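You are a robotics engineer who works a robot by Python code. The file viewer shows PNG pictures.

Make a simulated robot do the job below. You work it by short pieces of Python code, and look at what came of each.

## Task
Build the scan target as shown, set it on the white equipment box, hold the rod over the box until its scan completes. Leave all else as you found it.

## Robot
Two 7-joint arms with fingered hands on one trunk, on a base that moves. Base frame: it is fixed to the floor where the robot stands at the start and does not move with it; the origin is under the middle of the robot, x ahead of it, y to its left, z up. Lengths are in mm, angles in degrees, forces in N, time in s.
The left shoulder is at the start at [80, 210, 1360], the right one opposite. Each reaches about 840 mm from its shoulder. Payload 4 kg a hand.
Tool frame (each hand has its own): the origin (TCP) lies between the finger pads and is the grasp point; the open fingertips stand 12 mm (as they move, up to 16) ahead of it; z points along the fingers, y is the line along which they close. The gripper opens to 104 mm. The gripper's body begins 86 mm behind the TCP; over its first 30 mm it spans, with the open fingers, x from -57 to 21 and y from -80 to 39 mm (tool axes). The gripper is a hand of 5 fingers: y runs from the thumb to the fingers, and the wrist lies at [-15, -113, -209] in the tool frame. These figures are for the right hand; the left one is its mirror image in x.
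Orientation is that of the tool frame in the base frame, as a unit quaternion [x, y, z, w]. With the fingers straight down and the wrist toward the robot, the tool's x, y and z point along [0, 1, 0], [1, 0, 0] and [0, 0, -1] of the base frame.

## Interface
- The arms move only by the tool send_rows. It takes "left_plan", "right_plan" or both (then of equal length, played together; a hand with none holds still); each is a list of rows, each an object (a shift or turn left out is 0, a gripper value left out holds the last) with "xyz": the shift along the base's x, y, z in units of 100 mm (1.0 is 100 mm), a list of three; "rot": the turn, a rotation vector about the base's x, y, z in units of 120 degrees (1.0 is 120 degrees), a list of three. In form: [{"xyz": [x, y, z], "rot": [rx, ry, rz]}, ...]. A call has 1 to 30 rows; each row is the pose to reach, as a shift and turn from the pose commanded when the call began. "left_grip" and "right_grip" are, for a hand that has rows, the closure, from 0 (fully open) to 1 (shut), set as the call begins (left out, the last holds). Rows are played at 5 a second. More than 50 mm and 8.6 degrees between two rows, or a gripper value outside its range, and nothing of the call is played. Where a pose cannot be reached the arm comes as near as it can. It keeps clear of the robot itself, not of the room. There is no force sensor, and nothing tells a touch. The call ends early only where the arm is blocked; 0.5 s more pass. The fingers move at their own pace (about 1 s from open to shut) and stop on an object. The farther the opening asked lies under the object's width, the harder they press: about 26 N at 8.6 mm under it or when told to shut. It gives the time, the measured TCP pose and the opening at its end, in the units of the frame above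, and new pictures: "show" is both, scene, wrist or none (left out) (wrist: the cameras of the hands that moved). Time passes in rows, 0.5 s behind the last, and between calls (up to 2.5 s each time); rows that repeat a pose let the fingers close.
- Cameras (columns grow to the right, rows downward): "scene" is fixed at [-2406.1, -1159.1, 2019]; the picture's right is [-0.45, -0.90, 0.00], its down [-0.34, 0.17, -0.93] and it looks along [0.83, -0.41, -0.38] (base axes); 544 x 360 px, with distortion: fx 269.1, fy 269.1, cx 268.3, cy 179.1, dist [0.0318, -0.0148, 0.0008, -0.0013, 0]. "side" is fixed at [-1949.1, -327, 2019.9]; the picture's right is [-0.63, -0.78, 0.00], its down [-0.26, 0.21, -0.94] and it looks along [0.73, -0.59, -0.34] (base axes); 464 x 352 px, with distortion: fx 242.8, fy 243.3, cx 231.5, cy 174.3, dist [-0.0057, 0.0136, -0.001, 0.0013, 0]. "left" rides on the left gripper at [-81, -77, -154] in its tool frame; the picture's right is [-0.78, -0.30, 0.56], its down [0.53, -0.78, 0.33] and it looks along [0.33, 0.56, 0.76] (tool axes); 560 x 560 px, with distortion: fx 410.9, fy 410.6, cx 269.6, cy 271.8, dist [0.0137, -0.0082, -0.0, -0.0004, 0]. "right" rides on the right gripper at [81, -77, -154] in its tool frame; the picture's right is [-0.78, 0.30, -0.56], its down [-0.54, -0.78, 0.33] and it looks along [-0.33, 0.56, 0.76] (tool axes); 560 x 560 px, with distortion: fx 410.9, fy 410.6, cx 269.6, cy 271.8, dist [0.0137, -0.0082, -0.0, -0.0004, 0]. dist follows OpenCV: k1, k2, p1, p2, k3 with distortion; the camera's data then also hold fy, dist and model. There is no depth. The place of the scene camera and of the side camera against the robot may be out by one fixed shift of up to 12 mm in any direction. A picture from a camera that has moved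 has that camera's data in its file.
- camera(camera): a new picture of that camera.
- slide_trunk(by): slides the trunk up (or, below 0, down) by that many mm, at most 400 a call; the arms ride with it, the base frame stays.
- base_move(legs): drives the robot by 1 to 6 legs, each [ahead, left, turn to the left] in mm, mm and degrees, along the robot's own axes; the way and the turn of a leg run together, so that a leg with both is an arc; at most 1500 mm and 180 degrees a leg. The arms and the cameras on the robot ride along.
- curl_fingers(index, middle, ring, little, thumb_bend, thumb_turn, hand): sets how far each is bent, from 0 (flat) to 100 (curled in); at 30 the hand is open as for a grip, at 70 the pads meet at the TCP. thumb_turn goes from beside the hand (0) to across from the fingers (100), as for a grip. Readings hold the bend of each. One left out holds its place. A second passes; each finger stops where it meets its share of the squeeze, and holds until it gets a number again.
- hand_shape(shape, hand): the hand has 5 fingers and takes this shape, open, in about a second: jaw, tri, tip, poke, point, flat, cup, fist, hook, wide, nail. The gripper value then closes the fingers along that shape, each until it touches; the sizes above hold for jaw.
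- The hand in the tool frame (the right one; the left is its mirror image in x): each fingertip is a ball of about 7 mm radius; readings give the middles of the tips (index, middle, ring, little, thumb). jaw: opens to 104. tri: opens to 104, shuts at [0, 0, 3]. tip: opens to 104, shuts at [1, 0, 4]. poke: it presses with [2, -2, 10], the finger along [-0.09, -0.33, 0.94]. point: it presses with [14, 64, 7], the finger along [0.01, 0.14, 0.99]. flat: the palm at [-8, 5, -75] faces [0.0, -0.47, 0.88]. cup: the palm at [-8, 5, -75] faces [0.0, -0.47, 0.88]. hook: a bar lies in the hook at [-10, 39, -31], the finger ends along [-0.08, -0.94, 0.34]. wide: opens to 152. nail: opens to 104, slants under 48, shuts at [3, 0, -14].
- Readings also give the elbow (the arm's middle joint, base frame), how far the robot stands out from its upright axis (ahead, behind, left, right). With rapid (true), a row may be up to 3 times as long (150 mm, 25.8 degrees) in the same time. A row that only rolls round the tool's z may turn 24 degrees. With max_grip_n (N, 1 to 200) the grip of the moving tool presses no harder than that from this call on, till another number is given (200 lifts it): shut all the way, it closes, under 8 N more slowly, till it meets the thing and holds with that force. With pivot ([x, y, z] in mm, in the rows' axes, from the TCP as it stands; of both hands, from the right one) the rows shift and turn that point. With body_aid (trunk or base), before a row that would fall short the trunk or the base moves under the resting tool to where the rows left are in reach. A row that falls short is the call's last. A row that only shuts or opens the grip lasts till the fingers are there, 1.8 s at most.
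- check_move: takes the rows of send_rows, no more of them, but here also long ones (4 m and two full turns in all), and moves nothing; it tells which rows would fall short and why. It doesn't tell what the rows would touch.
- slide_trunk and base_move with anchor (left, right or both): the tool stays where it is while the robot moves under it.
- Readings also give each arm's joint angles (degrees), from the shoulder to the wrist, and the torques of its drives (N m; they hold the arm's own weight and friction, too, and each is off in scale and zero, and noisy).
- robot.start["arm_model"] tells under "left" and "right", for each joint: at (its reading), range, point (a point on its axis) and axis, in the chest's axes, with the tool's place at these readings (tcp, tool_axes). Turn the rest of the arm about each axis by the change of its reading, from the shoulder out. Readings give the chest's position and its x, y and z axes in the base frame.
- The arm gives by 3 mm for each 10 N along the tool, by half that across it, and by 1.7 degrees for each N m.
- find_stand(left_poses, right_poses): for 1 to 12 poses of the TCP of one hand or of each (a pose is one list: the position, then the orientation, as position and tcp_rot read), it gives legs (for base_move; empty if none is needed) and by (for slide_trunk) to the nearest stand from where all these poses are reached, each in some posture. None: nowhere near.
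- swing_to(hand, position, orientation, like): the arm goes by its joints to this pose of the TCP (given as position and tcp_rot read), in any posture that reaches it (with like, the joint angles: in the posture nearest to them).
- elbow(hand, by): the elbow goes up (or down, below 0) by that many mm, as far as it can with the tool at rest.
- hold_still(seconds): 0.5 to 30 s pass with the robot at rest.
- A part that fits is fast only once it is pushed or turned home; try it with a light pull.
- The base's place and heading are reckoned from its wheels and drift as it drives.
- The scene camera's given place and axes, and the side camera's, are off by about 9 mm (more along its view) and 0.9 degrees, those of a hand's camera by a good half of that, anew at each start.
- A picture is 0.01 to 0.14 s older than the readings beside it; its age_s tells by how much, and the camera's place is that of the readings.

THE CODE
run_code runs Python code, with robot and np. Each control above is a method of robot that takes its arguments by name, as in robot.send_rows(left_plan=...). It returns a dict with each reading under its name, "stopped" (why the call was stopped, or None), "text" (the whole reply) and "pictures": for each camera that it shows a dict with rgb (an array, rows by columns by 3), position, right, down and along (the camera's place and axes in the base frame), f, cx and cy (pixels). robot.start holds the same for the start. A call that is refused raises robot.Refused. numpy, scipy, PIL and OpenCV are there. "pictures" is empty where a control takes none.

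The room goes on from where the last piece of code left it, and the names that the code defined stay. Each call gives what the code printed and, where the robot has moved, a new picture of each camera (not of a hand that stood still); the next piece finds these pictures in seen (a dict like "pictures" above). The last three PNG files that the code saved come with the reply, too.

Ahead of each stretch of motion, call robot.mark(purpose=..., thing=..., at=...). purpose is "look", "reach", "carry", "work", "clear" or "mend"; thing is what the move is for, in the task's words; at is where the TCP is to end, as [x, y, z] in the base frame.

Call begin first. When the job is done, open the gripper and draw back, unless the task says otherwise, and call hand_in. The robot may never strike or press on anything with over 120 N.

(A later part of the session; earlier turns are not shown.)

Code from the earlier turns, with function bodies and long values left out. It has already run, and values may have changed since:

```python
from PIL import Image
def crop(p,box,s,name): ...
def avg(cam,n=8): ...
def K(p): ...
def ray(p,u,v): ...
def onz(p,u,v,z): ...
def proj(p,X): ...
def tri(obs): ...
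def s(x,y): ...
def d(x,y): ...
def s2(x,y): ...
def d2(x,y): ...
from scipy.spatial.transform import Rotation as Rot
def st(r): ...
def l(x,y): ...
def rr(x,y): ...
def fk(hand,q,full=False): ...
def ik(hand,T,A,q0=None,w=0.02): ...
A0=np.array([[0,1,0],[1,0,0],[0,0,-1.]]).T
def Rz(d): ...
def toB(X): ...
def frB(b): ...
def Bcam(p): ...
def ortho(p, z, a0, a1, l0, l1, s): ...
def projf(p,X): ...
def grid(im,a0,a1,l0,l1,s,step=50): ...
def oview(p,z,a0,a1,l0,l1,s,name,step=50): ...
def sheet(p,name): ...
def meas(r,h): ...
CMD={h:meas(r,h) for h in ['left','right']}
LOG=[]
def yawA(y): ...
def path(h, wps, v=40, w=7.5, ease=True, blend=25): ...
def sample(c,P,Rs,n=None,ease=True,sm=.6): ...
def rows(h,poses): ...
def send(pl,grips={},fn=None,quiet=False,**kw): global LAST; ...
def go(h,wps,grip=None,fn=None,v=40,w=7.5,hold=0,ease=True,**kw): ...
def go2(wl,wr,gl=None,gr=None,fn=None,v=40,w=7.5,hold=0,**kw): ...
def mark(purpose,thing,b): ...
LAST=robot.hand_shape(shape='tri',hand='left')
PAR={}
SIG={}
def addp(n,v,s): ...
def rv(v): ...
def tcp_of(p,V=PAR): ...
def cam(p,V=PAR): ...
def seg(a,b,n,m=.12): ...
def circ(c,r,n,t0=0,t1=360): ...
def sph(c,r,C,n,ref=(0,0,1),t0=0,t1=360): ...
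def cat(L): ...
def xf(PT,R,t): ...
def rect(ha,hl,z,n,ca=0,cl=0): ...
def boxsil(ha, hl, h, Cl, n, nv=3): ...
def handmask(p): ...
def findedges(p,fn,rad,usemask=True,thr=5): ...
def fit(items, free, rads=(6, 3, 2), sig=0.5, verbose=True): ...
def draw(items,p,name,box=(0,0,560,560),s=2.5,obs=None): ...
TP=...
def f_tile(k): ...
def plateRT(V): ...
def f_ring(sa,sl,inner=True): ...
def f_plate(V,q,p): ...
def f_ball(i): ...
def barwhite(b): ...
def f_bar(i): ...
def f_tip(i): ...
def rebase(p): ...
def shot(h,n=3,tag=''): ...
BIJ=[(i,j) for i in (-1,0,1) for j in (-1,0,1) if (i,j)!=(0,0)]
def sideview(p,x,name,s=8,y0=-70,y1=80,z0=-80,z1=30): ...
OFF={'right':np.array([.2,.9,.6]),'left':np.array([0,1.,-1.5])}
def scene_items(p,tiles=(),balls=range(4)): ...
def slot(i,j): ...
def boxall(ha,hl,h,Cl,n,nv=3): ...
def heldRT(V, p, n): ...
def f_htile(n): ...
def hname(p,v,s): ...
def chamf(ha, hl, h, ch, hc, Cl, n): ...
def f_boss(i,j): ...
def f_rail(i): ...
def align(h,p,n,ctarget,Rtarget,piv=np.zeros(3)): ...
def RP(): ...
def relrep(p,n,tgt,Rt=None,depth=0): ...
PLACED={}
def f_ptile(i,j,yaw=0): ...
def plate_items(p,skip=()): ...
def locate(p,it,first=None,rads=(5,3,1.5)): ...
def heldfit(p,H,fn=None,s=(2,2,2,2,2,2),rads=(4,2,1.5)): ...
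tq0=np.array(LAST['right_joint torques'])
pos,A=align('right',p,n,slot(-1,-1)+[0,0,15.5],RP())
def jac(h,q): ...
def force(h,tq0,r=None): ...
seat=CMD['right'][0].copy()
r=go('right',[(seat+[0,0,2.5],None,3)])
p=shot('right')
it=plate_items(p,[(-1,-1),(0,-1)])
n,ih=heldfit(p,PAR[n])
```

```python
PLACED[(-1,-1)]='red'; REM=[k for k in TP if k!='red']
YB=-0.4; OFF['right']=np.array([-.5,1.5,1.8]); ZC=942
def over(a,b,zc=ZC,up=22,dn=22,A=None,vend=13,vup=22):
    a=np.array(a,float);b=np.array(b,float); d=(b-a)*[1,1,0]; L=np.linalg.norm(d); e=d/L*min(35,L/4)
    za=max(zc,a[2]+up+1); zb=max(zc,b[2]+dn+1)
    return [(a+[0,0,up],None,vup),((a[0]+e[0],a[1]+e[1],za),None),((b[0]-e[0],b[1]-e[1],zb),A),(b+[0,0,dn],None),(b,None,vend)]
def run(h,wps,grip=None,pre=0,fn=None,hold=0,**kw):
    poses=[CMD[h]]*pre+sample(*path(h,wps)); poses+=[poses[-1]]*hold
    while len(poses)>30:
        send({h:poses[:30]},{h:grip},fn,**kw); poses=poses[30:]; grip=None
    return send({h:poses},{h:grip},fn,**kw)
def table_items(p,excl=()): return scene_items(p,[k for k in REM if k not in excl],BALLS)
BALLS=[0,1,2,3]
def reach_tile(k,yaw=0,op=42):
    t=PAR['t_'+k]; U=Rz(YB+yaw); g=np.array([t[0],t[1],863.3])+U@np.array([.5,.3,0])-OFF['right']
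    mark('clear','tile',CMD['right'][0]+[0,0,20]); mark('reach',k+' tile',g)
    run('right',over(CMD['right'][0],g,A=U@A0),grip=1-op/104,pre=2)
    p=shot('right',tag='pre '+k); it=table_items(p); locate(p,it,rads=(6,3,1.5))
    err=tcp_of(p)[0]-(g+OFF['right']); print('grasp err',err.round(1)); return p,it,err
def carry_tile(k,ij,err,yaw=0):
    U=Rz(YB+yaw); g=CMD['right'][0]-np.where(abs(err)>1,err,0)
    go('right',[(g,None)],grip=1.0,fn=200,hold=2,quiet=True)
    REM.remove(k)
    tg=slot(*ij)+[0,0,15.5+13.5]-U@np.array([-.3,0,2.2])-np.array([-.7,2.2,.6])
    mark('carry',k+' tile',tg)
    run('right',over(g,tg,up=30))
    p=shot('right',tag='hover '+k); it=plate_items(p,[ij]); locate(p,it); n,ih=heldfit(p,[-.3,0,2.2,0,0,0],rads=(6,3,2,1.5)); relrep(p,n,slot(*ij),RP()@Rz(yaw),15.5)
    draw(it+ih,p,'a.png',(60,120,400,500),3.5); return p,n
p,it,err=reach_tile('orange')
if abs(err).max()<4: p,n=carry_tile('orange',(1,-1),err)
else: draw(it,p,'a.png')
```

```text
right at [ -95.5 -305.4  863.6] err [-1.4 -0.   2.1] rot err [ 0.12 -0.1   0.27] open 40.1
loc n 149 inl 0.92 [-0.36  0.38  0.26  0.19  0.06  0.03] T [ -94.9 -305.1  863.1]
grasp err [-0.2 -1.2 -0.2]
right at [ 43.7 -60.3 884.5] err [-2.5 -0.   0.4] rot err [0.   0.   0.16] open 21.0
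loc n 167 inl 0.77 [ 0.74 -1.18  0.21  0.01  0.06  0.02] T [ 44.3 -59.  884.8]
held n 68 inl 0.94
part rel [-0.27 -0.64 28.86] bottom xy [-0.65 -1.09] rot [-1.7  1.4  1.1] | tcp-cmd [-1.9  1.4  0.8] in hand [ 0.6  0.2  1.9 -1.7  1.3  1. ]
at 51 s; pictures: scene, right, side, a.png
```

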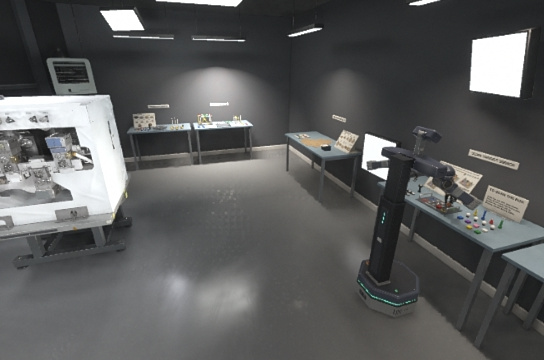

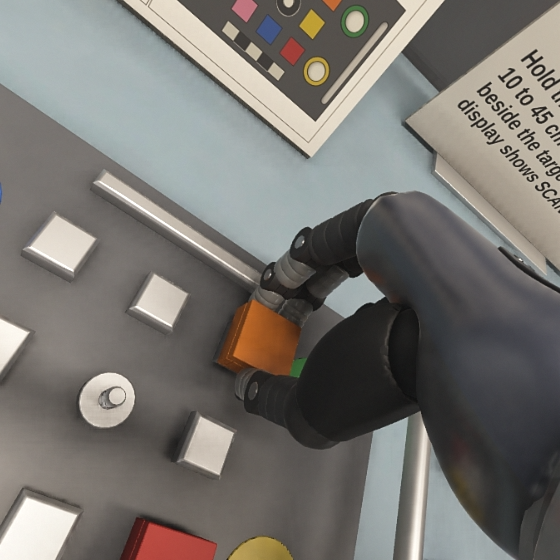

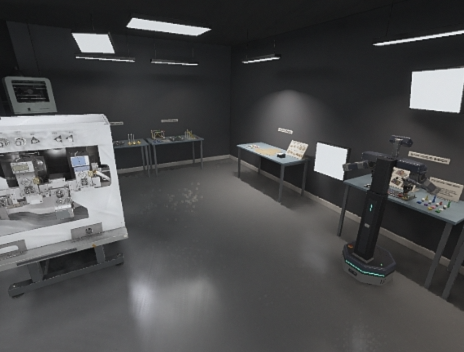

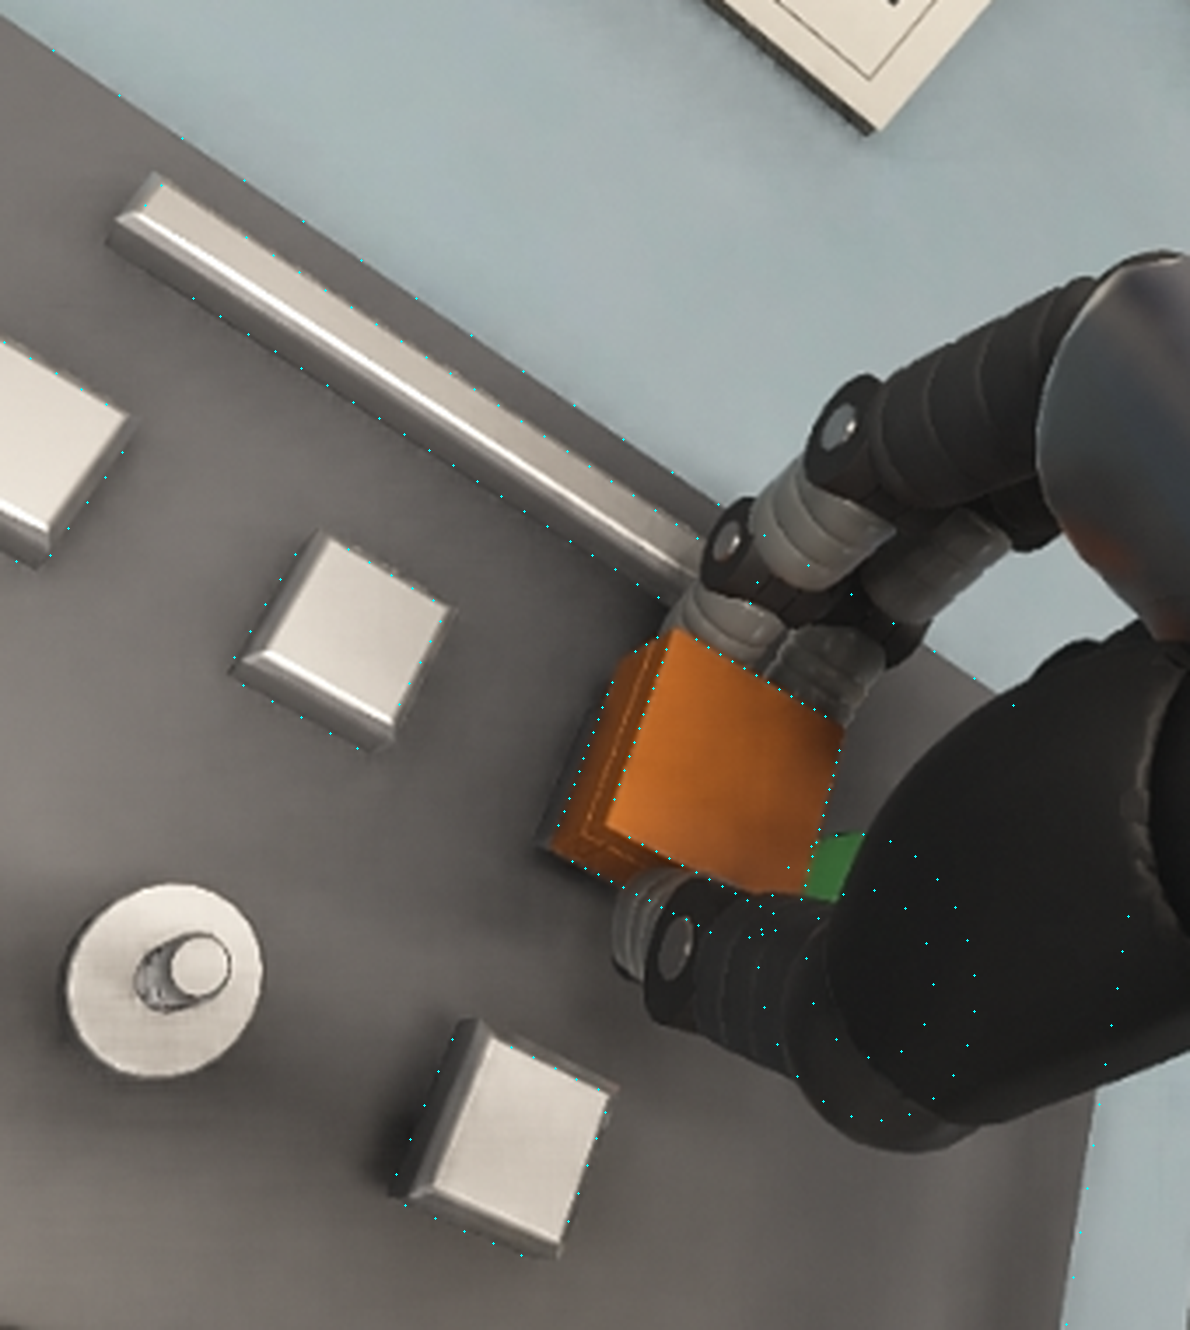

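```python
addp('disc',[11,4],[1,2])
def f_disc(V,q,p): return xf(circ((0,0,V['disc'][1]),V['disc'][0],24),*plateRT(V))
fit([(q_,f_disc) for q_ in LOG if q_['id'] in (2,8,9,11,12)],['disc'],rads=(4,2,1.5))
_pi=plate_items
def plate_items(p,skip=()): return _pi(p,skip)+([] if 'mast' in PLACED or 'mast' in skip else [(p,f_disc)])
def press(h,p,n,tgt,Rt,height,entry,look,name,over_=6.5,pull=1.8,first=3.5,fn=None):
    # tgt: seat point; height: reference point over the seat when home
    tq0=np.array(LAST[h+'_joint torques'])
    pos,A=align(h,p,n,tgt+[0,0,height],Rt); mark('work',name,pos)
    go(h,[(pos+[0,0,entry],A,3.5),(pos+[0,0,first],None,3.5)],quiet=True); print('F',force(h,tq0))
    p,n=look(PAR[n]); R,c=heldRT(PAR,p,n); dz=(c-tgt)[2]-height
    if dz>first+2.5: print('NOT ENTERED',dz); return p,n,False
    neutral=CMD[h][0]-[0,0,dz]
    go(h,[(neutral-[0,0,over_],None,3)],quiet=True); print('F press',force(h,tq0))
    p,n=look(PAR[n])
    go(h,[(neutral+[0,0,pull+1],None,4)],quiet=True); print('F pull',force(h,tq0))
    p,n=look(PAR[n]); R,c=heldRT(PAR,p,n); dz=(c-tgt)[2]-height
    print('dz after pull',round(dz,2)); return p,n,dz<.8
def look_tile(ij,yaw=0):
    def look(H):
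        p=shot('right',2); it=plate_items(p,[ij]); locate(p,it); n,ih=heldfit(p,H); relrep(p,n,slot(*ij),RP()@Rz(yaw),15.5); look.d=(it+ih,p); return p,n
    return look
def press_tile(k,ij,p,n,yaw=0):
    lk=look_tile(ij,yaw); p,n,ok=press('right',p,n,slot(*ij),RP()@Rz(yaw),15.4,10.5,lk,k+' tile')
    draw(*lk.d,'b.png',(60,120,400,500),3)
    if ok: PLACED[ij]=k
    return p,n,ok
it=plate_items(p,[(1,-1)]); locate(p,it); relrep(p,n,slot(1,-1),RP(),15.5)
p,n,ok=press_tile('orange',(1,-1),p,n); print(ok)
```

```text
n 114 med 0.26 inl 0.95
   disc [10.72  5.26] +- [0.03 0.07]
loc n 191 inl 0.83 [ 0.75 -1.22  0.43 -0.01  0.12  0.05] T [ 44.3 -59.  885. ]
part rel [-0.26 -0.68 29.07] bottom xy [-0.66 -1.14] rot [-1.7  1.5  1.1] | tcp-cmd [-1.9  1.3  1. ] in hand [ 0.6  0.2  1.9 -1.7  1.3  1. ]
F [ 3.6  1.8 -3. ]
loc n 174 inl 0.84 [ 0.34 -0.28  0.65 -0.08  0.13  0.07] T [ 45.  -57.8 874.7]
held n 70 inl 0.96
part rel [ 0.22  0.4  18.87] bottom xy [0.2  0.47] rot [ 0.2  0.1 -0.1] | tcp-cmd [-1.5  1.7  0.8] in hand [ 0.4  0.2  2.  -1.2  1.6  1. ]
F press [  6.9   3.3 -15.5]
loc n 172 inl 0.81 [ 0.02 -0.62  0.86 -0.03  0.15  0.03] T [ 45.  -57.9 871.1]
held n 67 inl 0.94
part rel [-0.08  0.19 15.62] bottom xy [-0.18  0.19] rot [-0.   0.4 -0. ] | tcp-cmd [-1.5  1.6  7.2] in hand [ 0.2  0.1  2.4 -1.9  1.9  1.1]
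F pull [ 1.6 -0.   3.3]
loc n 171 inl 0.89 [ 0.56 -0.44  0.42 -0.12  0.16 -0.05] T [ 45. -58. 872.]
held n 67 inl 0.96
part rel [-0.05  0.13 15.98] bottom xy [-0.17  0.05] rot [-0.3  0.5 -0. ] | tcp-cmd [-1.5  1.6 -1.2] in hand [ 0.2  0.1  1.8 -1.7  1.6  1.1]
dz after pull 0.58
True
at 54 s; pictures: scene, right, side, b.png
```

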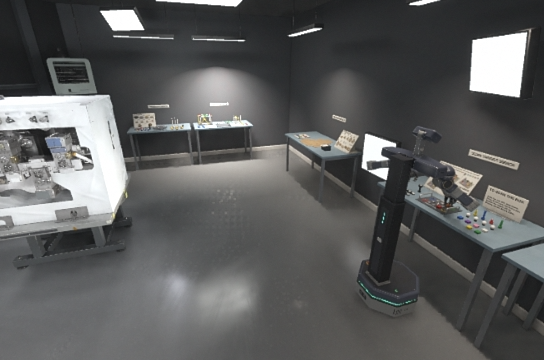

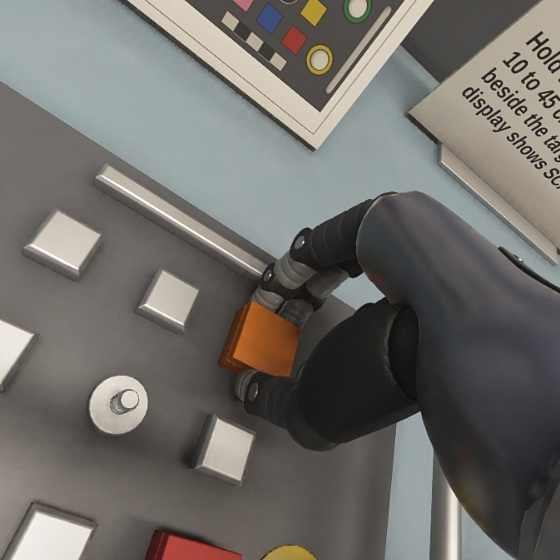

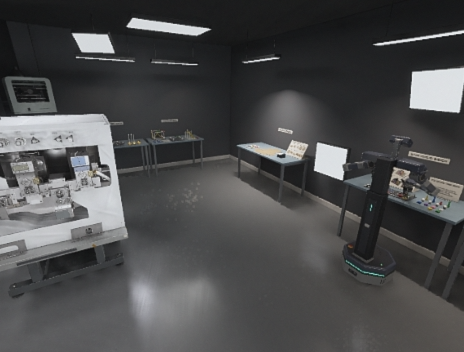

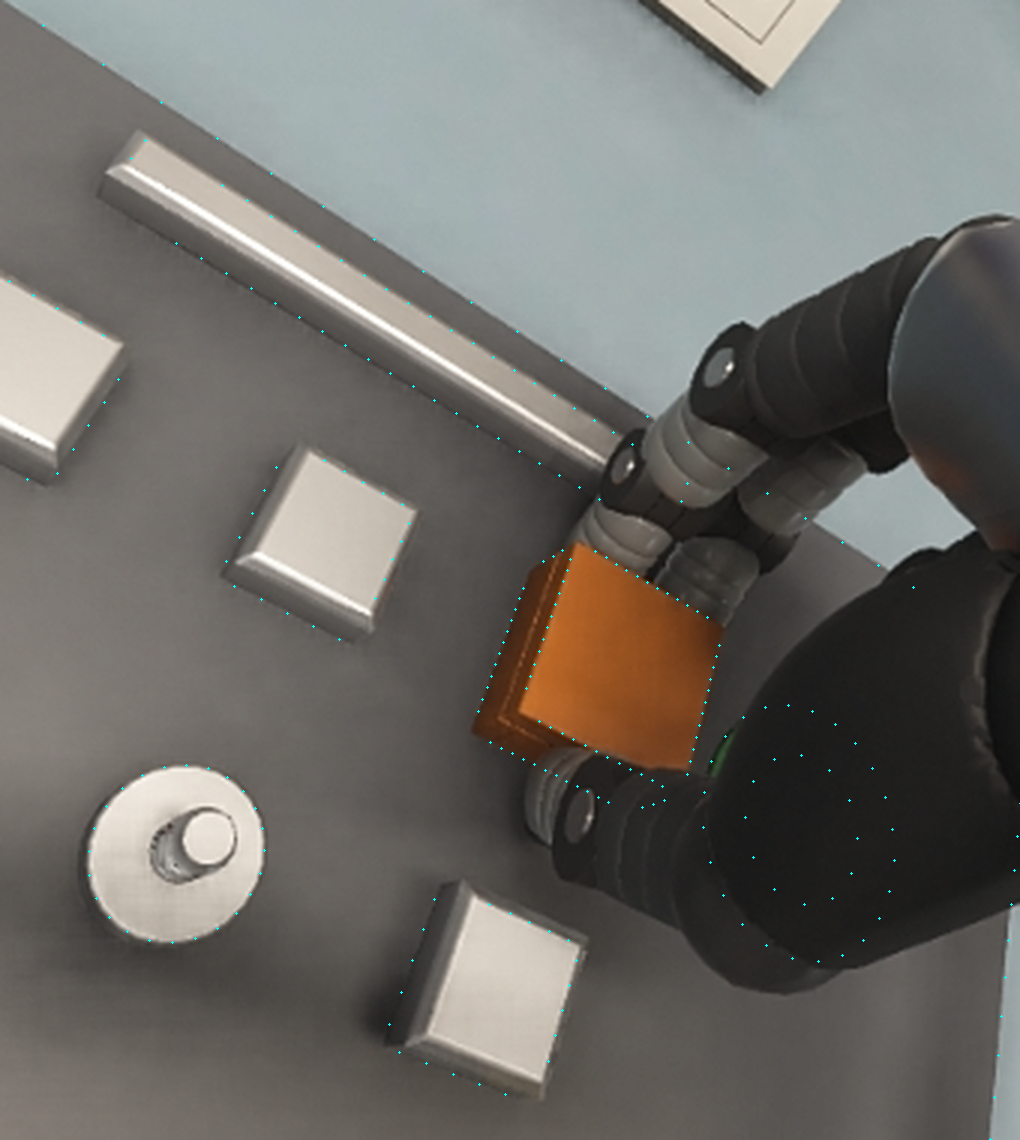

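```python
OFF['right']=np.array([-.7,1.0,1.7])
def do_tile(k,ij,yaw=0):
    p,it,err=reach_tile(k,yaw)
    if abs(err).max()>=4: draw(it,p,'a.png'); return p,None,False
    p,n=carry_tile(k,ij,err,yaw); R,c=heldRT(PAR,p,n)
    if abs((c-slot(*ij))[:2]).max()>5 or np.degrees(Rot.from_matrix(R@(RP()@Rz(yaw)).T).magnitude())>6: print('check'); return p,n,False
    return press_tile(k,ij,p,n,yaw)
p,n,ok=do_tile('pink',(-1,1)); print(ok)
```

```text
right at [ -26.  -369.3  862.5] err [-1.5  0.9  0.9] rot err [ 0.12 -0.1   0.05] open 41.5
loc n 163 inl 0.96 [ 1.23 -0.03  0.89  0.13  0.05 -0.09] T [ -26.  -369.4  862.5]
grasp err [-0.8 -0.2 -0.8]
right at [-50.7  39.6 884.4] err [-1.6  3.3  0.3] rot err [ 0.12 -0.1  -0.07] open 21.4
loc n 223 inl 0.88 [-1.01 -0.19  0.01  0.13  0.12  0.11] T [-50.   39.8 884.3]
held n 71 inl 0.92
part rel [ 0.27  0.58 28.55] bottom xy [0.07 0.31] rot [-1.   0.7  0.6] | tcp-cmd [-0.9  3.4  0.3] in hand [ 0.2 -0.6  2.1 -1.2  0.9  0.6]
F [ 0.6 -2.1 -1.9]
loc n 212 inl 0.88 [-0.63 -0.68 -0.4  -0.1  -0.04 -0.01] T [-49.4  38.3 874.5]
held n 70 inl 0.93
part rel [ 0.91 -0.95 18.7 ] bottom xy [ 0.87 -0.56] rot [1.4 0.1 0. ] | tcp-cmd [-0.1  2.5  0.1] in hand [ 0.2 -0.7  2.1  0.6  1.1  0.5]
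F press [  3.1   0.4 -13.7]
loc n 201 inl 0.91 [ 0.86 -0.52  0.04 -0.08 -0.1   0.07] T [-49.6  38.8 869.9]
held n 68 inl 0.93
part rel [ 0.36 -0.02 14.64] bottom xy [ 0.33 -0.16] rot [-0.5  0.1  0. ] | tcp-cmd [-0.3  3.   5.3] in hand [-0.1 -0.2  2.6 -1.5  1.2  0.5]
F pull [ 0.2 -0.2  0.3]
loc n 211 inl 0.87 [ 0.98 -0.7  -0.93  0.02 -0.05 -0.13] T [-49.9  38.7 874.4]
held n 70 inl 0.93
part rel [ 0.08 -0.46 18.52] bottom xy [ 0.16 -0.58] rot [-0.5 -0.3  0.2] | tcp-cmd [-0.5  2.8  0.5] in hand [-0.1 -0.5  2.  -1.3  0.7  0.9]
dz after pull 3.12
False
at 68 s; pictures: scene, right, side, a.png, b.png
```

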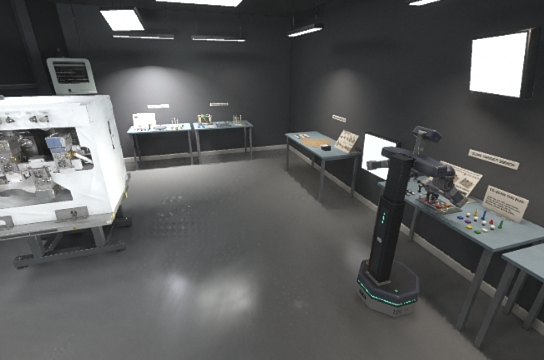

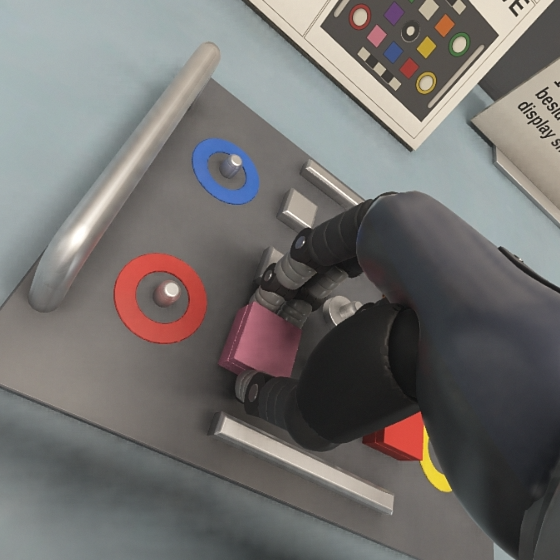

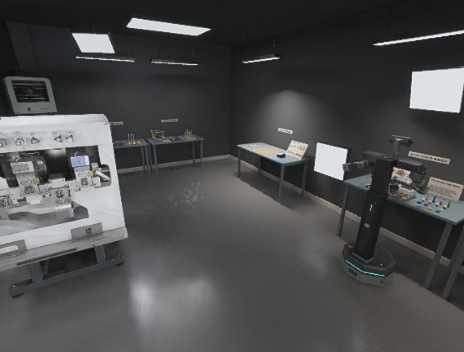

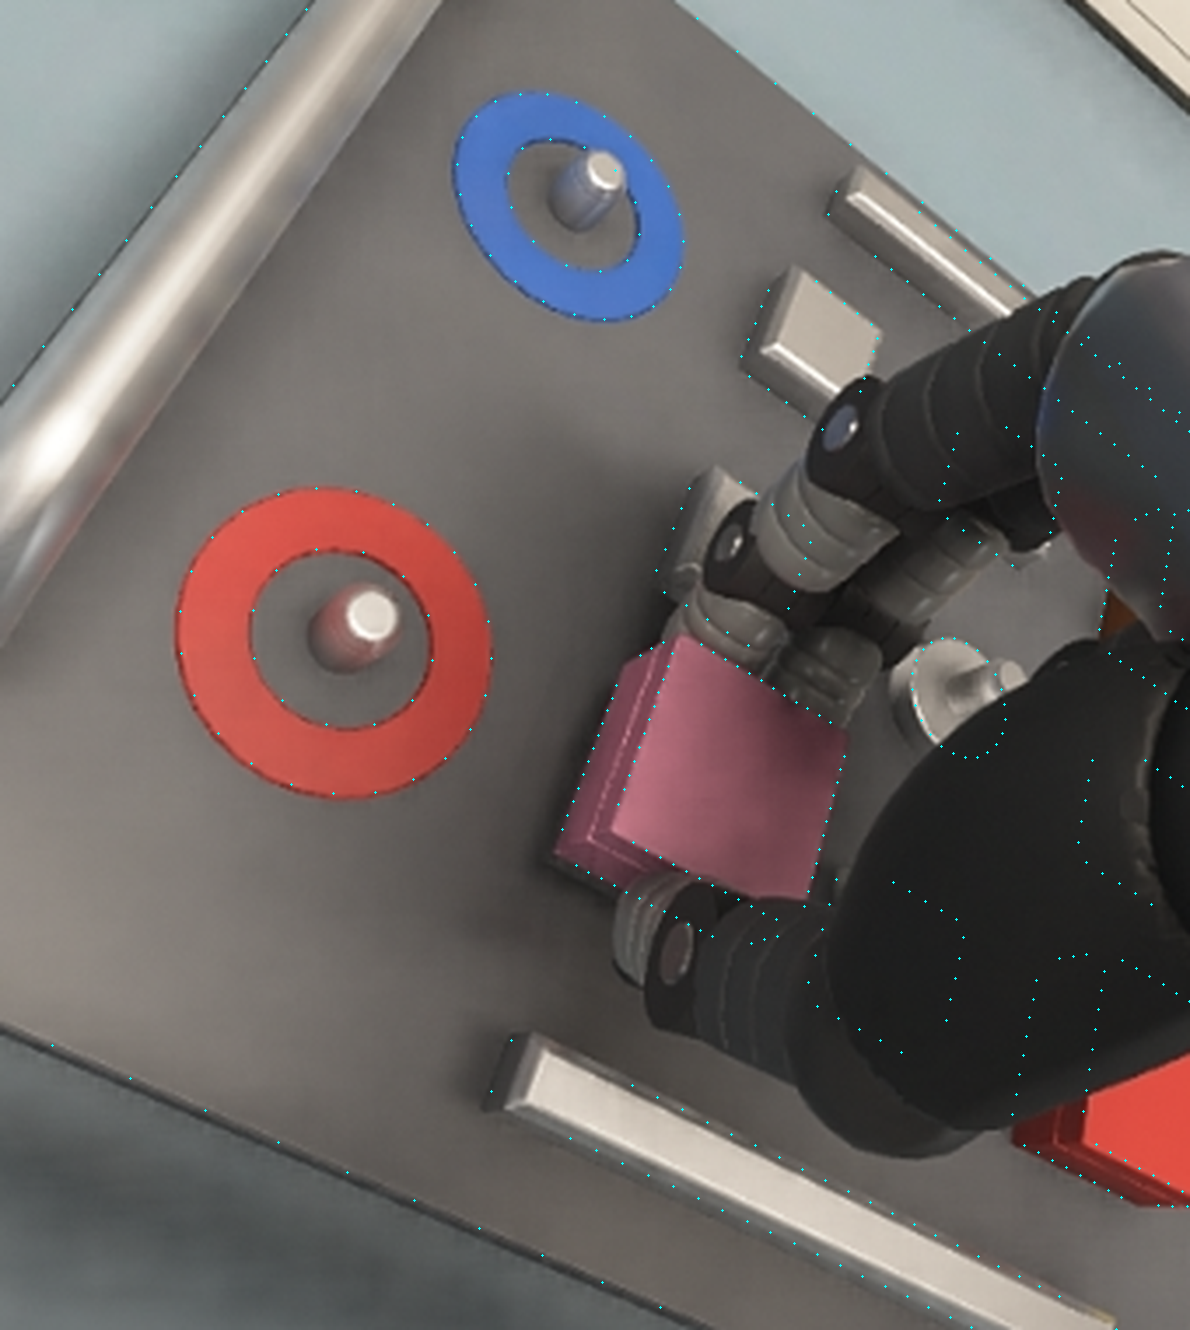

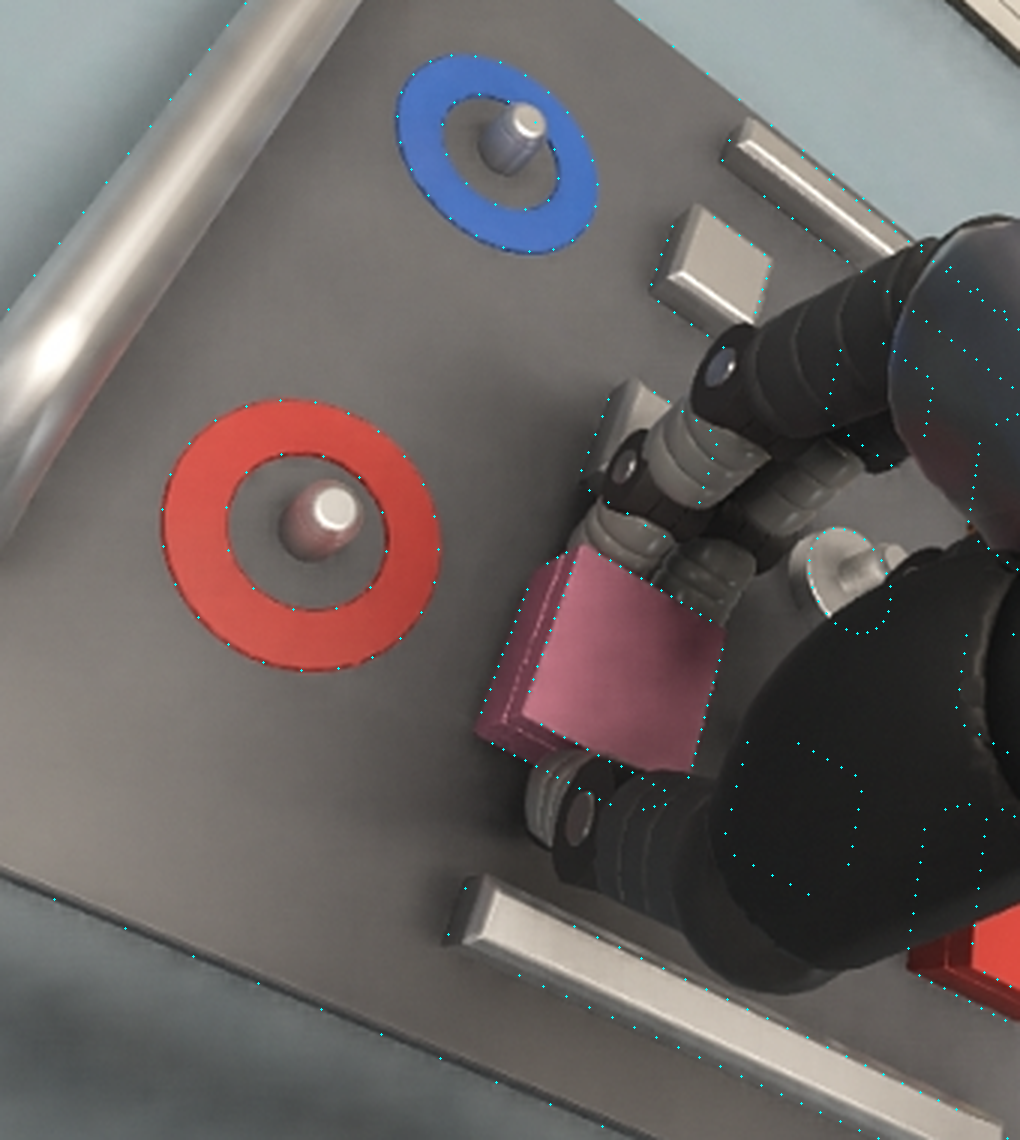

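```python
def press(h,p,n,tgt,Rt,height,entry,look,name,over_=7.5,pull=2.6,first=3.5,fn=None):
    tq0=np.array(LAST[h+'_joint torques'])
    pos,A=align(h,p,n,tgt+[0,0,height],Rt); mark('work',name,pos)
    go(h,[(pos+[0,0,entry],A,3.5),(pos+[0,0,first],None,3.5)],quiet=True); print('F',force(h,tq0))
    off0=(tcp_of(p)[0]-p['cmd'])[2]
    p,n=look(PAR[n]); R,c=heldRT(PAR,p,n); dz=(c-tgt)[2]-height
    if dz>first+2.5: print('NOT ENTERED',dz); return p,n,False
    off=min((tcp_of(p)[0]-p['cmd'])[2],off0+.7)
    neutral=np.r_[CMD[h][0][:2],tcp_of(p)[0][2]-dz-off]
    go(h,[(neutral-[0,0,over_],None,3)],quiet=True); print('F press',force(h,tq0))
    p,n=look(PAR[n]); z1=heldRT(PAR,p,n)[1][2]; T1=tcp_of(p)[0][2]
    go(h,[((*neutral[:2],T1-off+pull),None,4)],quiet=True); print('F pull',force(h,tq0))
    p,n=look(PAR[n]); R,c=heldRT(PAR,p,n); dz=(c-tgt)[2]-height
    print('dz after pull',round(dz,2),'rise',round(c[2]-z1,2),'hand rise',round(tcp_of(p)[0][2]-T1,2),'of',pull); return p,n,dz<1 and tcp_of(p)[0][2]-T1<pull-.9
def press_tile(k,ij,p,n,yaw=0,**kw):
    lk=look_tile(ij,yaw); p,n,ok=press('right',p,n,slot(*ij),RP()@Rz(yaw),15.1,10.5,lk,k+' tile',**kw)
    draw(*lk.d,'b.png',(60,120,400,500),3)
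    if ok: PLACED[ij]=k
    return p,n,ok
mark('mend','pink tile',CMD['right'][0])
p,n,ok=press_tile('pink',(-1,1),p,n); print(ok)
```

```text
F [ 1.4  1.3 -1.1]
loc n 206 inl 0.88 [ 1.31  0.74 -2.08 -0.09 -0.05 -0.14] T [-48.7  39.  873.4]
held n 67 inl 0.94
part rel [ 0.97 -0.44 17.37] bottom xy [ 0.9  -0.63] rot [-0.7  0.2  0.4] | tcp-cmd [ 0.7  2.7 -0.6] in hand [-0.4 -0.8  1.8 -2.   0.7  1.2]
F press [  4.    1.8 -14.1]
loc n 192 inl 0.88 [ 0.99 -0.52  1.12  0.08  0.05 -0.14] T [-50.4  39.7 872. ]
held n 69 inl 0.93
part rel [-0.93  0.38 16.3 ] bottom xy [-1.    0.25] rot [-0.5  0.2 -0. ] | tcp-cmd [-1.   3.4  7.7] in hand [-0.6 -0.7  2.2 -2.1  0.7  0.6]
F pull [ 1.  -0.2  0.2]
loc n 201 inl 0.9 [ 1.08  1.12  1.64  0.08  0.06 -0.19] T [-50.   38.9 877.3]
held n 67 inl 0.97
part rel [-0.58 -0.21 21.37] bottom xy [-0.57 -0.18] rot [ 0.1 -0.1  0.3] | tcp-cmd [-0.6  2.6  2.1] in hand [-0.6 -0.5  2.  -1.4  0.3  1.1]
dz after pull 6.27 rise 5.07 hand rise 5.31 of 2.6
False
at 71 s; pictures: scene, side, b.png
```

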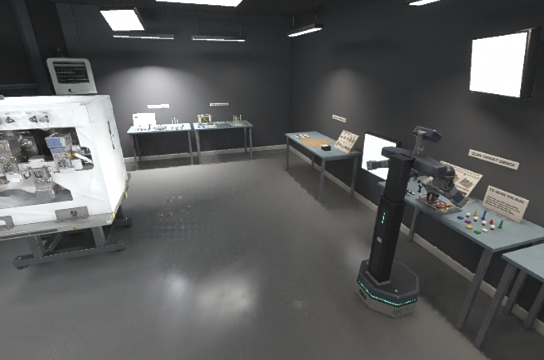

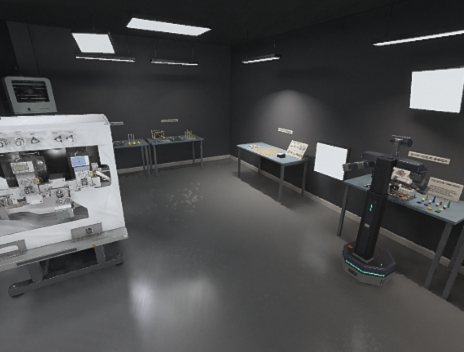

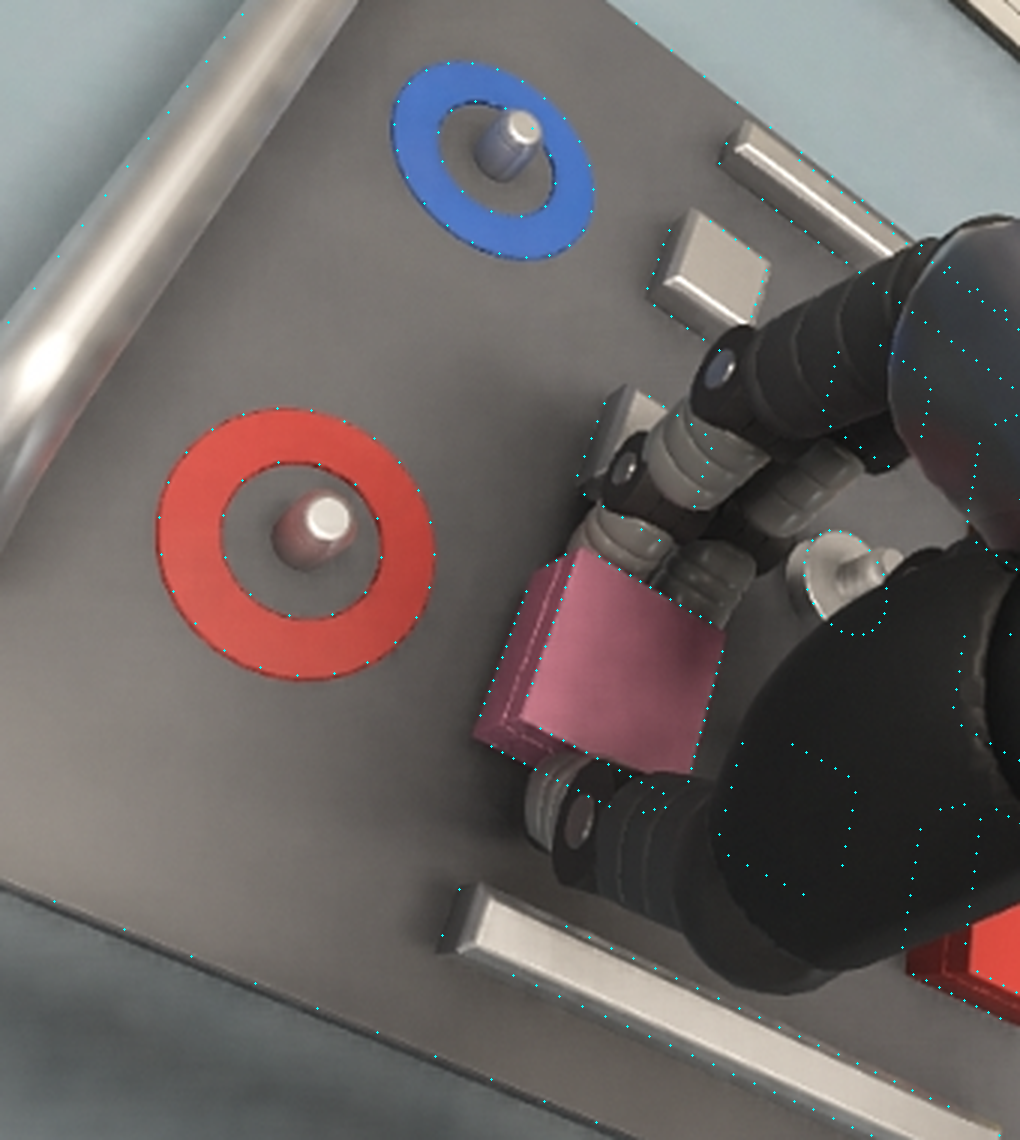

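```python
def topfar(ha,hl,h,Cl,n):
    c=np.array([(1,1),(1,-1),(-1,-1),(-1,1)],float); L=[]
    vis=[Cl[0]>ha,Cl[1]<-hl,Cl[0]<-ha,Cl[1]>hl]
    for i in range(4):
        if not vis[i]:
            a,b=c[i],c[(i+1)%4]; m=max(3,int(n*(hl if i%2==0 else ha)/10)); L.append(seg((*(a*[ha,hl]),h),(*(b*[ha,hl]),h),m,.2))
    return cat(L)
def f_boss(i,j):
    def f(V,q,p):
        R,c=plateRT(V); b=V['boss']; c=c+R@np.array([i*48,j*48,0])
        return xf(topfar(b[2],b[2],b[3],R.T@(p['position']-c),6),R,c)
    return f
def f_rail(i):
    def f(V,q,p):
        R,c=plateRT(V); b=V['rail']; c=c+R@np.array([i*b[0],0,0])
        return xf(topfar(b[2],b[1],b[3],R.T@(p['position']-c),3),R,c)
    return f
def f_ring(sa,sl,inner=True):
    def f(V,q,p):
        d=V['pd']; c=(sa*d[3],sl*d[2],0); return xf(cat([circ(c,d[4],40),circ(c,d[5],20)]),*plateRT(V))
    return f
addp('pl2',[-.5,8],[1,2])
def f_plate(V,q,p):
    R,c=plateRT(V); d=V['pd']; c=c+[0,0,V['pl2'][0]]; return xf(boxsil(d[1],d[0],V['pl2'][1],R.T@(p['position']-c),40,0),R,c)
print([(p['id'],p['tag']) for p in LOG])
allit=[]
for p in LOG:
    if p['hand']=='left': allit+=[(p,f_bar(i)) for i in range(2)]
    if p['id'] in range(2,6): allit+=[(p,f_tip(i),False) for i in (0,1)]
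    if p['hand']=='right' and (p['id']<8 or p['tag'].startswith('pre')):
        rem=[k for k in TP if not (k=='red' and p['id']>6) and not (k=='orange' and p['id']>15)]
        allit+=[(p,f_tile(k)) for k in rem]+[(p,f_ball(i)) for i in range(4)]
    allit+=[(p,f_ring(a,b)) for a in (-1,1) for b in (-1,1)]+[(p,f_plate),(p,f_disc)]
    skip=[(-1,-1)] if p['id']>=8 else []
    if p['id']>=14: skip+=[(1,-1)]
    if p['id']>=20: skip+=[(-1,1)]
    if p['id']>1: allit+=[(p,f_boss(*ij)) for ij in BIJ if ij not in skip]+[(p,f_rail(i)) for i in (-1,1)]
for p in LOG: SIG['n%d'%p['id']][:3]=.8
free=[k for k in PAR if not(k[0]=='h' and k[1:].isdigit())]
import time; t0=time.time()
obs=fit(allit,free,rads=(3,1.5)); print(time.time()-t0)
for p in LOG[8:]: print(p['id'],tcp_of(p)[0].round(1),(tcp_of(p)[0]-p['cmd']).round(1),(p['Tr']-p['cmd']).round(1))
```

```text
[(0, 'start'), (1, 'start'), (2, ''), (3, ''), (4, ''), (5, ''), (6, 'pre red'), (7, 'grip red'), (8, 'hover red'), (9, ''), (10, ''), (11, ''), (12, ''), (13, ''), (14, 'pre orange'), (15, 'hover orange'), (16, ''), (17, ''), (18, ''), (19, 'pre pink'), (20, 'hover pink'), (21, ''), (22, ''), (23, ''), (24, ''), (25, ''), (26, '')]
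n 6301 med 0.12 inl 0.95
   m_left [-0.5   0.39  1.42  0.13  0.13  0.5 ] +- [0.51 0.52 0.57 0.09 0.1  0.08]
   m_right [ 0.34 -1.93 -5.48  0.39  0.19  0.62] +- [0.31 0.4  0.57 0.03 0.03 0.06]
   zt [850.] +- [0.64]
   tile [14.89 15.54] +- [0.03 0.11]
   plate [-2.91 -9.31 -0.38  8.03] +- [0.42 0.28 0.06 0.29]
   pd [150.39 104.91  98.06  45.06  21.69  12.88] +- [0.07 0.06 0.04 0.02 0.01 0.02]
   t_red [ -95.38 -238.76   -0.38] +- [0.45 0.32 0.27]
   t_orange [ -96.05 -303.69   -0.29] +- [0.48 0.36 0.36]
   t_yellow [ -96.48 -368.48   -0.32] +- [0.51 0.4  0.24]
   t_green [ -96.94 -433.47   -0.46] +- [0.55 0.45 0.26]
   t_blue [ -25.54 -239.23   -0.61] +- [0.47 0.3  0.23]
   t_purple [ -26.04 -304.06   -0.46] +- [0.49 0.33 0.23]
   t_pink [ -26.69 -368.89   -0.27] +- [0.53 0.38 0.36]
   t_white [ -26.93 -434.37   -0.15] +- [0.58 0.45 0.57]
   b0 [  54.3  -239.86] +- [0.51 0.31]
   b1 [  53.82 -304.75] +- [0.53 0.34]
   b2 [  53.26 -369.79] +- [0.57 0.39]
   b3 [  52.65 -434.78] +- [0.62 0.45]
   ball [14.45 22.63] +- [0.04 0.19]
   bar [ 9.08 58.15 13.71] +- [0.04 0.15 0.65]
   bar0 [-41.05 281.55  -0.36] +- [0.58 0.43 0.11]
   bar1 [-101.15  282.     -0.4 ] +- [0.56 0.45 0.09]
   tipr [6.82] +- [0.09]
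   n0 [ 0.28 -0.97 -0.1   0.06 -0.01  0.02] +- [0.59 0.55 0.5  0.08 0.08 0.06]
   n1 [ 0.17 -0.88  0.13 -0.09 -0.04  0.04] +- [0.58 0.55 0.62 0.08 0.08 0.07]
   n2 [ 0.36 -1.03 -0.81 -0.   -0.   -0.06] +- [0.46 0.49 0.45 0.08 0.08 0.06]
   n3 [ 0.38  0.31  0.11  0.01 -0.1  -0.05] +- [0.39 0.35 0.35 0.06 0.08 0.04]
   n4 [-1.85  0.56 -0.25 -0.04  0.02  0.01] +- [0.44 0.48 0.49 0.08 0.09 0.06]
   n5 [-0.09  0.    0.88  0.03 -0.05  0.11] +- [0.24 0.22 0.23 0.05 0.06 0.03]
   boss [48.   48.    9.04  8.45 10.6   7.5 ] +- [0.3  0.3  0.03 0.05 1.   2.  ]
   rail [87.03 52.01  3.06  8.39  1.5 ] +- [0.05 0.05 0.06 0.09 0.5 ]
   n6 [ 0.32  0.31  0.48 -0.06  0.02  0.01] +- [0.24 0.19 0.22 0.06 0.05 0.04]
   n7 [ 0.47  1.12  0.55 -0.02 -0.08  0.05] +- [0.24 0.19 0.23 0.05 0.06 0.04]
   n8 [-0.16  0.2   0.46 -0.04  0.    0.03] +- [0.17 0.18 0.2  0.04 0.04 0.03]
   ptile [15.3] +- [1.]
   n9 [-0.35  0.52 -0.02  0.06 -0.01  0.01] +- [0.17 0.17 0.2  0.04 0.04 0.03]
   n10 [-0.35  0.52 -0.03  0.06 -0.01  0.01] +- [0.17 0.17 0.2  0.04 0.04 0.03]
   n11 [-0.27 -0.68 -0.7  -0.04 -0.    0.12] +- [0.17 0.17 0.2  0.04 0.04 0.03]
   n12 [-0.32 -0.84 -0.79 -0.   -0.05  0.12] +- [0.17 0.17 0.19 0.04 0.04 0.03]
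   n13 [-0.55  0.25  0.04 -0.05 -0.    0.07] +- [0.17 0.17 0.19 0.04 0.04 0.03]
   n14 [-1.11  0.82  1.11  0.28  0.03  0.15] +- [0.3  0.21 0.25 0.06 0.07 0.05]
   n15 [ 0.75 -0.94 -0.32 -0.06  0.04  0.06] +- [0.17 0.19 0.19 0.05 0.07 0.04]
   disc [10.65  4.91] +- [0.02 0.06]
   n16 [ 0.33 -0.02 -0.28 -0.04  0.05  0.07] +- [0.18 0.19 0.19 0.05 0.07 0.04]
   n17 [-0.07 -0.31  0.35 -0.13  0.15  0.06] +- [0.17 0.19 0.19 0.05 0.07 0.04]
   n18 [ 0.56 -0.16 -0.62 -0.01  0.07 -0.03] +- [0.18 0.19 0.19 0.05 0.07 0.04]
   n19 [ 0.71  0.43  1.08  0.04  0.04 -0.07] +- [0.33 0.23 0.24 0.07 0.07 0.05]
   n20 [-1.1  -0.07 -0.28  0.11  0.14 -0.02] +- [0.21 0.18 0.2  0.06 0.05 0.03]
   n21 [-1.14 -0.46 -0.46 -0.1  -0.11  0.02] +- [0.2  0.18 0.19 0.05 0.05 0.03]
   n22 [ 0.39 -0.28  0.02 -0.08 -0.11  0.06] +- [0.2  0.18 0.19 0.05 0.05 0.03]
   n23 [ 0.52 -0.34 -0.92 -0.   -0.05 -0.18] +- [0.2  0.18 0.19 0.05 0.05 0.03]
   n24 [ 0.81  0.98 -2.09 -0.11 -0.08 -0.15] +- [0.2  0.18 0.19 0.06 0.05 0.03]
   n25 [ 0.51 -0.37  1.23  0.17  0.12 -0.18] +- [0.2  0.18 0.21 0.07 0.05 0.04]
   n26 [ 0.97  1.33  1.26  0.06  0.04 -0.33] +- [0.21 0.18 0.21 0.06 0.05 0.04]
   pl2 [-1.32  4.77] +- [0.06 0.36]
84.78326535224915
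8 [-49.2 -55.6 883.4] [-1.   2.8  0.1] [-0.2  3.3  0.4]
9 [-52.  -59.  882.6] [-1.7  1.5  0.7] [-3.   0.7  0.9]
10 [-52.  -59.  882.5] [-1.7  1.5  0.7] [-3.   0.7  0.9]
11 [-51.1 -56.7 871.1] [-1.7  2.5  1.4] [-2.   1.4  2.3]
12 [-51.1 -56.5 870.3] [-1.7  2.7  6.1] [-2.8  3.2  6.3]
13 [-51.2 -56.7 870.8] [-1.8  2.5 -1.3] [-2.3  1.5 -0.9]
14 [ -95.6 -304.7  864. ] [-1.5  0.7  2.5] [-1.4 -0.   2.1]
15 [ 44.3 -58.7 884.3] [-1.9  1.6  0.2] [-2.5 -0.   0.4]
16 [ 45.  -57.6 873.8] [-1.5  2.  -0.1] [-1.4  2.1  1.2]
17 [ 44.9 -57.6 870.6] [-1.6  1.9  6.7] [-2.1  1.6  7.2]
18 [ 45.  -57.7 871. ] [-1.5  1.9 -2.2] [-2.   1.4 -1.7]
19 [ -26.5 -369.   862.7] [-2.   1.3  1.1] [-1.5  0.9  0.9]
20 [-50.1  39.9 884. ] [-1.   3.5 -0. ] [-1.6  3.3  0.3]
21 [-49.9  38.6 874.4] [-0.6  2.7  0. ] [-1.3  2.9  0.5]
22 [-50.1  39.  869.9] [-0.8  3.2  5.3] [-1.4  3.8  6.7]
23 [-50.3  39.  874.4] [-1.   3.2  0.5] [-1.6  0.8  0.8]
24 [-49.2  39.3 873.4] [ 0.2  3.  -0.6] [-1.6  2.3 -0.1]
25 [-50.9  39.9 872.1] [-1.5  3.6  7.8] [-0.6  2.5  7.9]
26 [-50.1  39.1 876.9] [-0.7  2.9  1.7] [-0.9  1.4  1.4]
at 71 s; pictures: none, as the robot has not moved
```

```python
for i in range(20,27):
    p=LOG[i]; n,ih=heldfit(p,PAR['h%d'%i]); relrep(p,n,slot(-1,1),RP(),15.5); print(i,'cmd',p['cmd'].round(1),p['open'],p['tips'][[0,1,4]].ravel())
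ims=[np.array(Image.fromarray(LOG[i]['rgb']).crop((100,230,320,450)).resize((660,660),Image.LANCZOS)) for i in (22,25,24,26)]
Image.fromarray(np.vstack([np.hstack(ims[:2]),np.hstack(ims[2:])])).save('a.png')
d_=np.dstack([LOG[22]['rgb'].mean(2),LOG[25]['rgb'].mean(2),LOG[25]['rgb'].mean(2)]).astype(np.uint8); crop(d_,(0,0,560,560),2.4,'b.png')
```

```text
held n 71 inl 0.92
part rel [ 0.44  0.42 28.63] bottom xy [0.14 0.15] rot [-1.   1.1  0.5] | tcp-cmd [-1.   3.5 -0. ] in hand [-0.  -0.4  2.6 -1.2  1.2  0.7]
20 cmd [-49.1  36.4 884.1] 21.4 [  8.   18.6   3.9  -8.5  19.3   3.6   0.  -20.    2.9]
held n 70 inl 0.93
part rel [ 0.62 -1.02 19.04] bottom xy [ 0.51 -0.6 ] rot [1.6 0.4 0. ] | tcp-cmd [-0.6  2.7  0. ] in hand [ 0.  -0.5  2.6  0.7  1.4  0.5]
21 cmd [-49.4  35.8 874.4] 21.6 [  8.   18.6   3.9  -8.5  19.3   3.6   0.  -20.    2.9]
held n 68 inl 0.93
part rel [ 0.11 -0.06 15.04] bottom xy [-0.01 -0.2 ] rot [-0.5  0.4 -0. ] | tcp-cmd [-0.8  3.2  5.3] in hand [-0.3 -0.   3.1 -1.5  1.5  0.5]
22 cmd [-49.4  35.8 864.6] 21.6 [  8.   18.6   3.9  -7.7  17.7   2.8   0.  -20.    2.9]
held n 70 inl 0.93
part rel [-0.13 -0.4  18.89] bottom xy [-0.12 -0.51] rot [-0.4 -0.   0.2] | tcp-cmd [-1.   3.2  0.5] in hand [-0.3 -0.4  2.5 -1.2  1.   0.9]
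23 cmd [-49.4  35.8 873.9] 21.6 [  8.   18.6   3.9  -7.7  17.7   2.8   0.  -20.    2.9]
held n 66 inl 0.95
part rel [ 0.69 -0.48 17.75] bottom xy [ 0.55 -0.66] rot [-0.6  0.5  0.4] | tcp-cmd [ 0.2  3.  -0.6] in hand [-0.6 -0.7  2.4 -2.   1.   1.2]
24 cmd [-49.4  36.3 874. ] 21.4 [  8.   18.6   3.9  -8.6  17.9   2.9   0.8 -21.    2.5]
held n 68 inl 0.93
part rel [-1.2   0.25 16.84] bottom xy [-1.36  0.17] rot [-0.3  0.6 -0.1] | tcp-cmd [-1.5  3.6  7.8] in hand [-0.8 -0.5  2.8 -2.   1.   0.6]
25 cmd [-49.4  36.3 864.2] 21.4 [  8.   18.6   3.9  -8.6  17.9   2.9   0.8 -21.    2.5]
held n 67 inl 0.97
part rel [-0.46 -0.3  21.37] bottom xy [-0.51 -0.25] rot [0.2 0.2 0.1] | tcp-cmd [-0.7  2.9  1.7] in hand [-0.9 -0.4  2.5 -1.3  0.6  1.1]
26 cmd [-49.4  36.3 875.2] 21.4 [  8.   18.6   3.9  -8.6  17.9   2.9   0.8 -21.    2.5]
at 71 s; pictures: a.png, b.png
```

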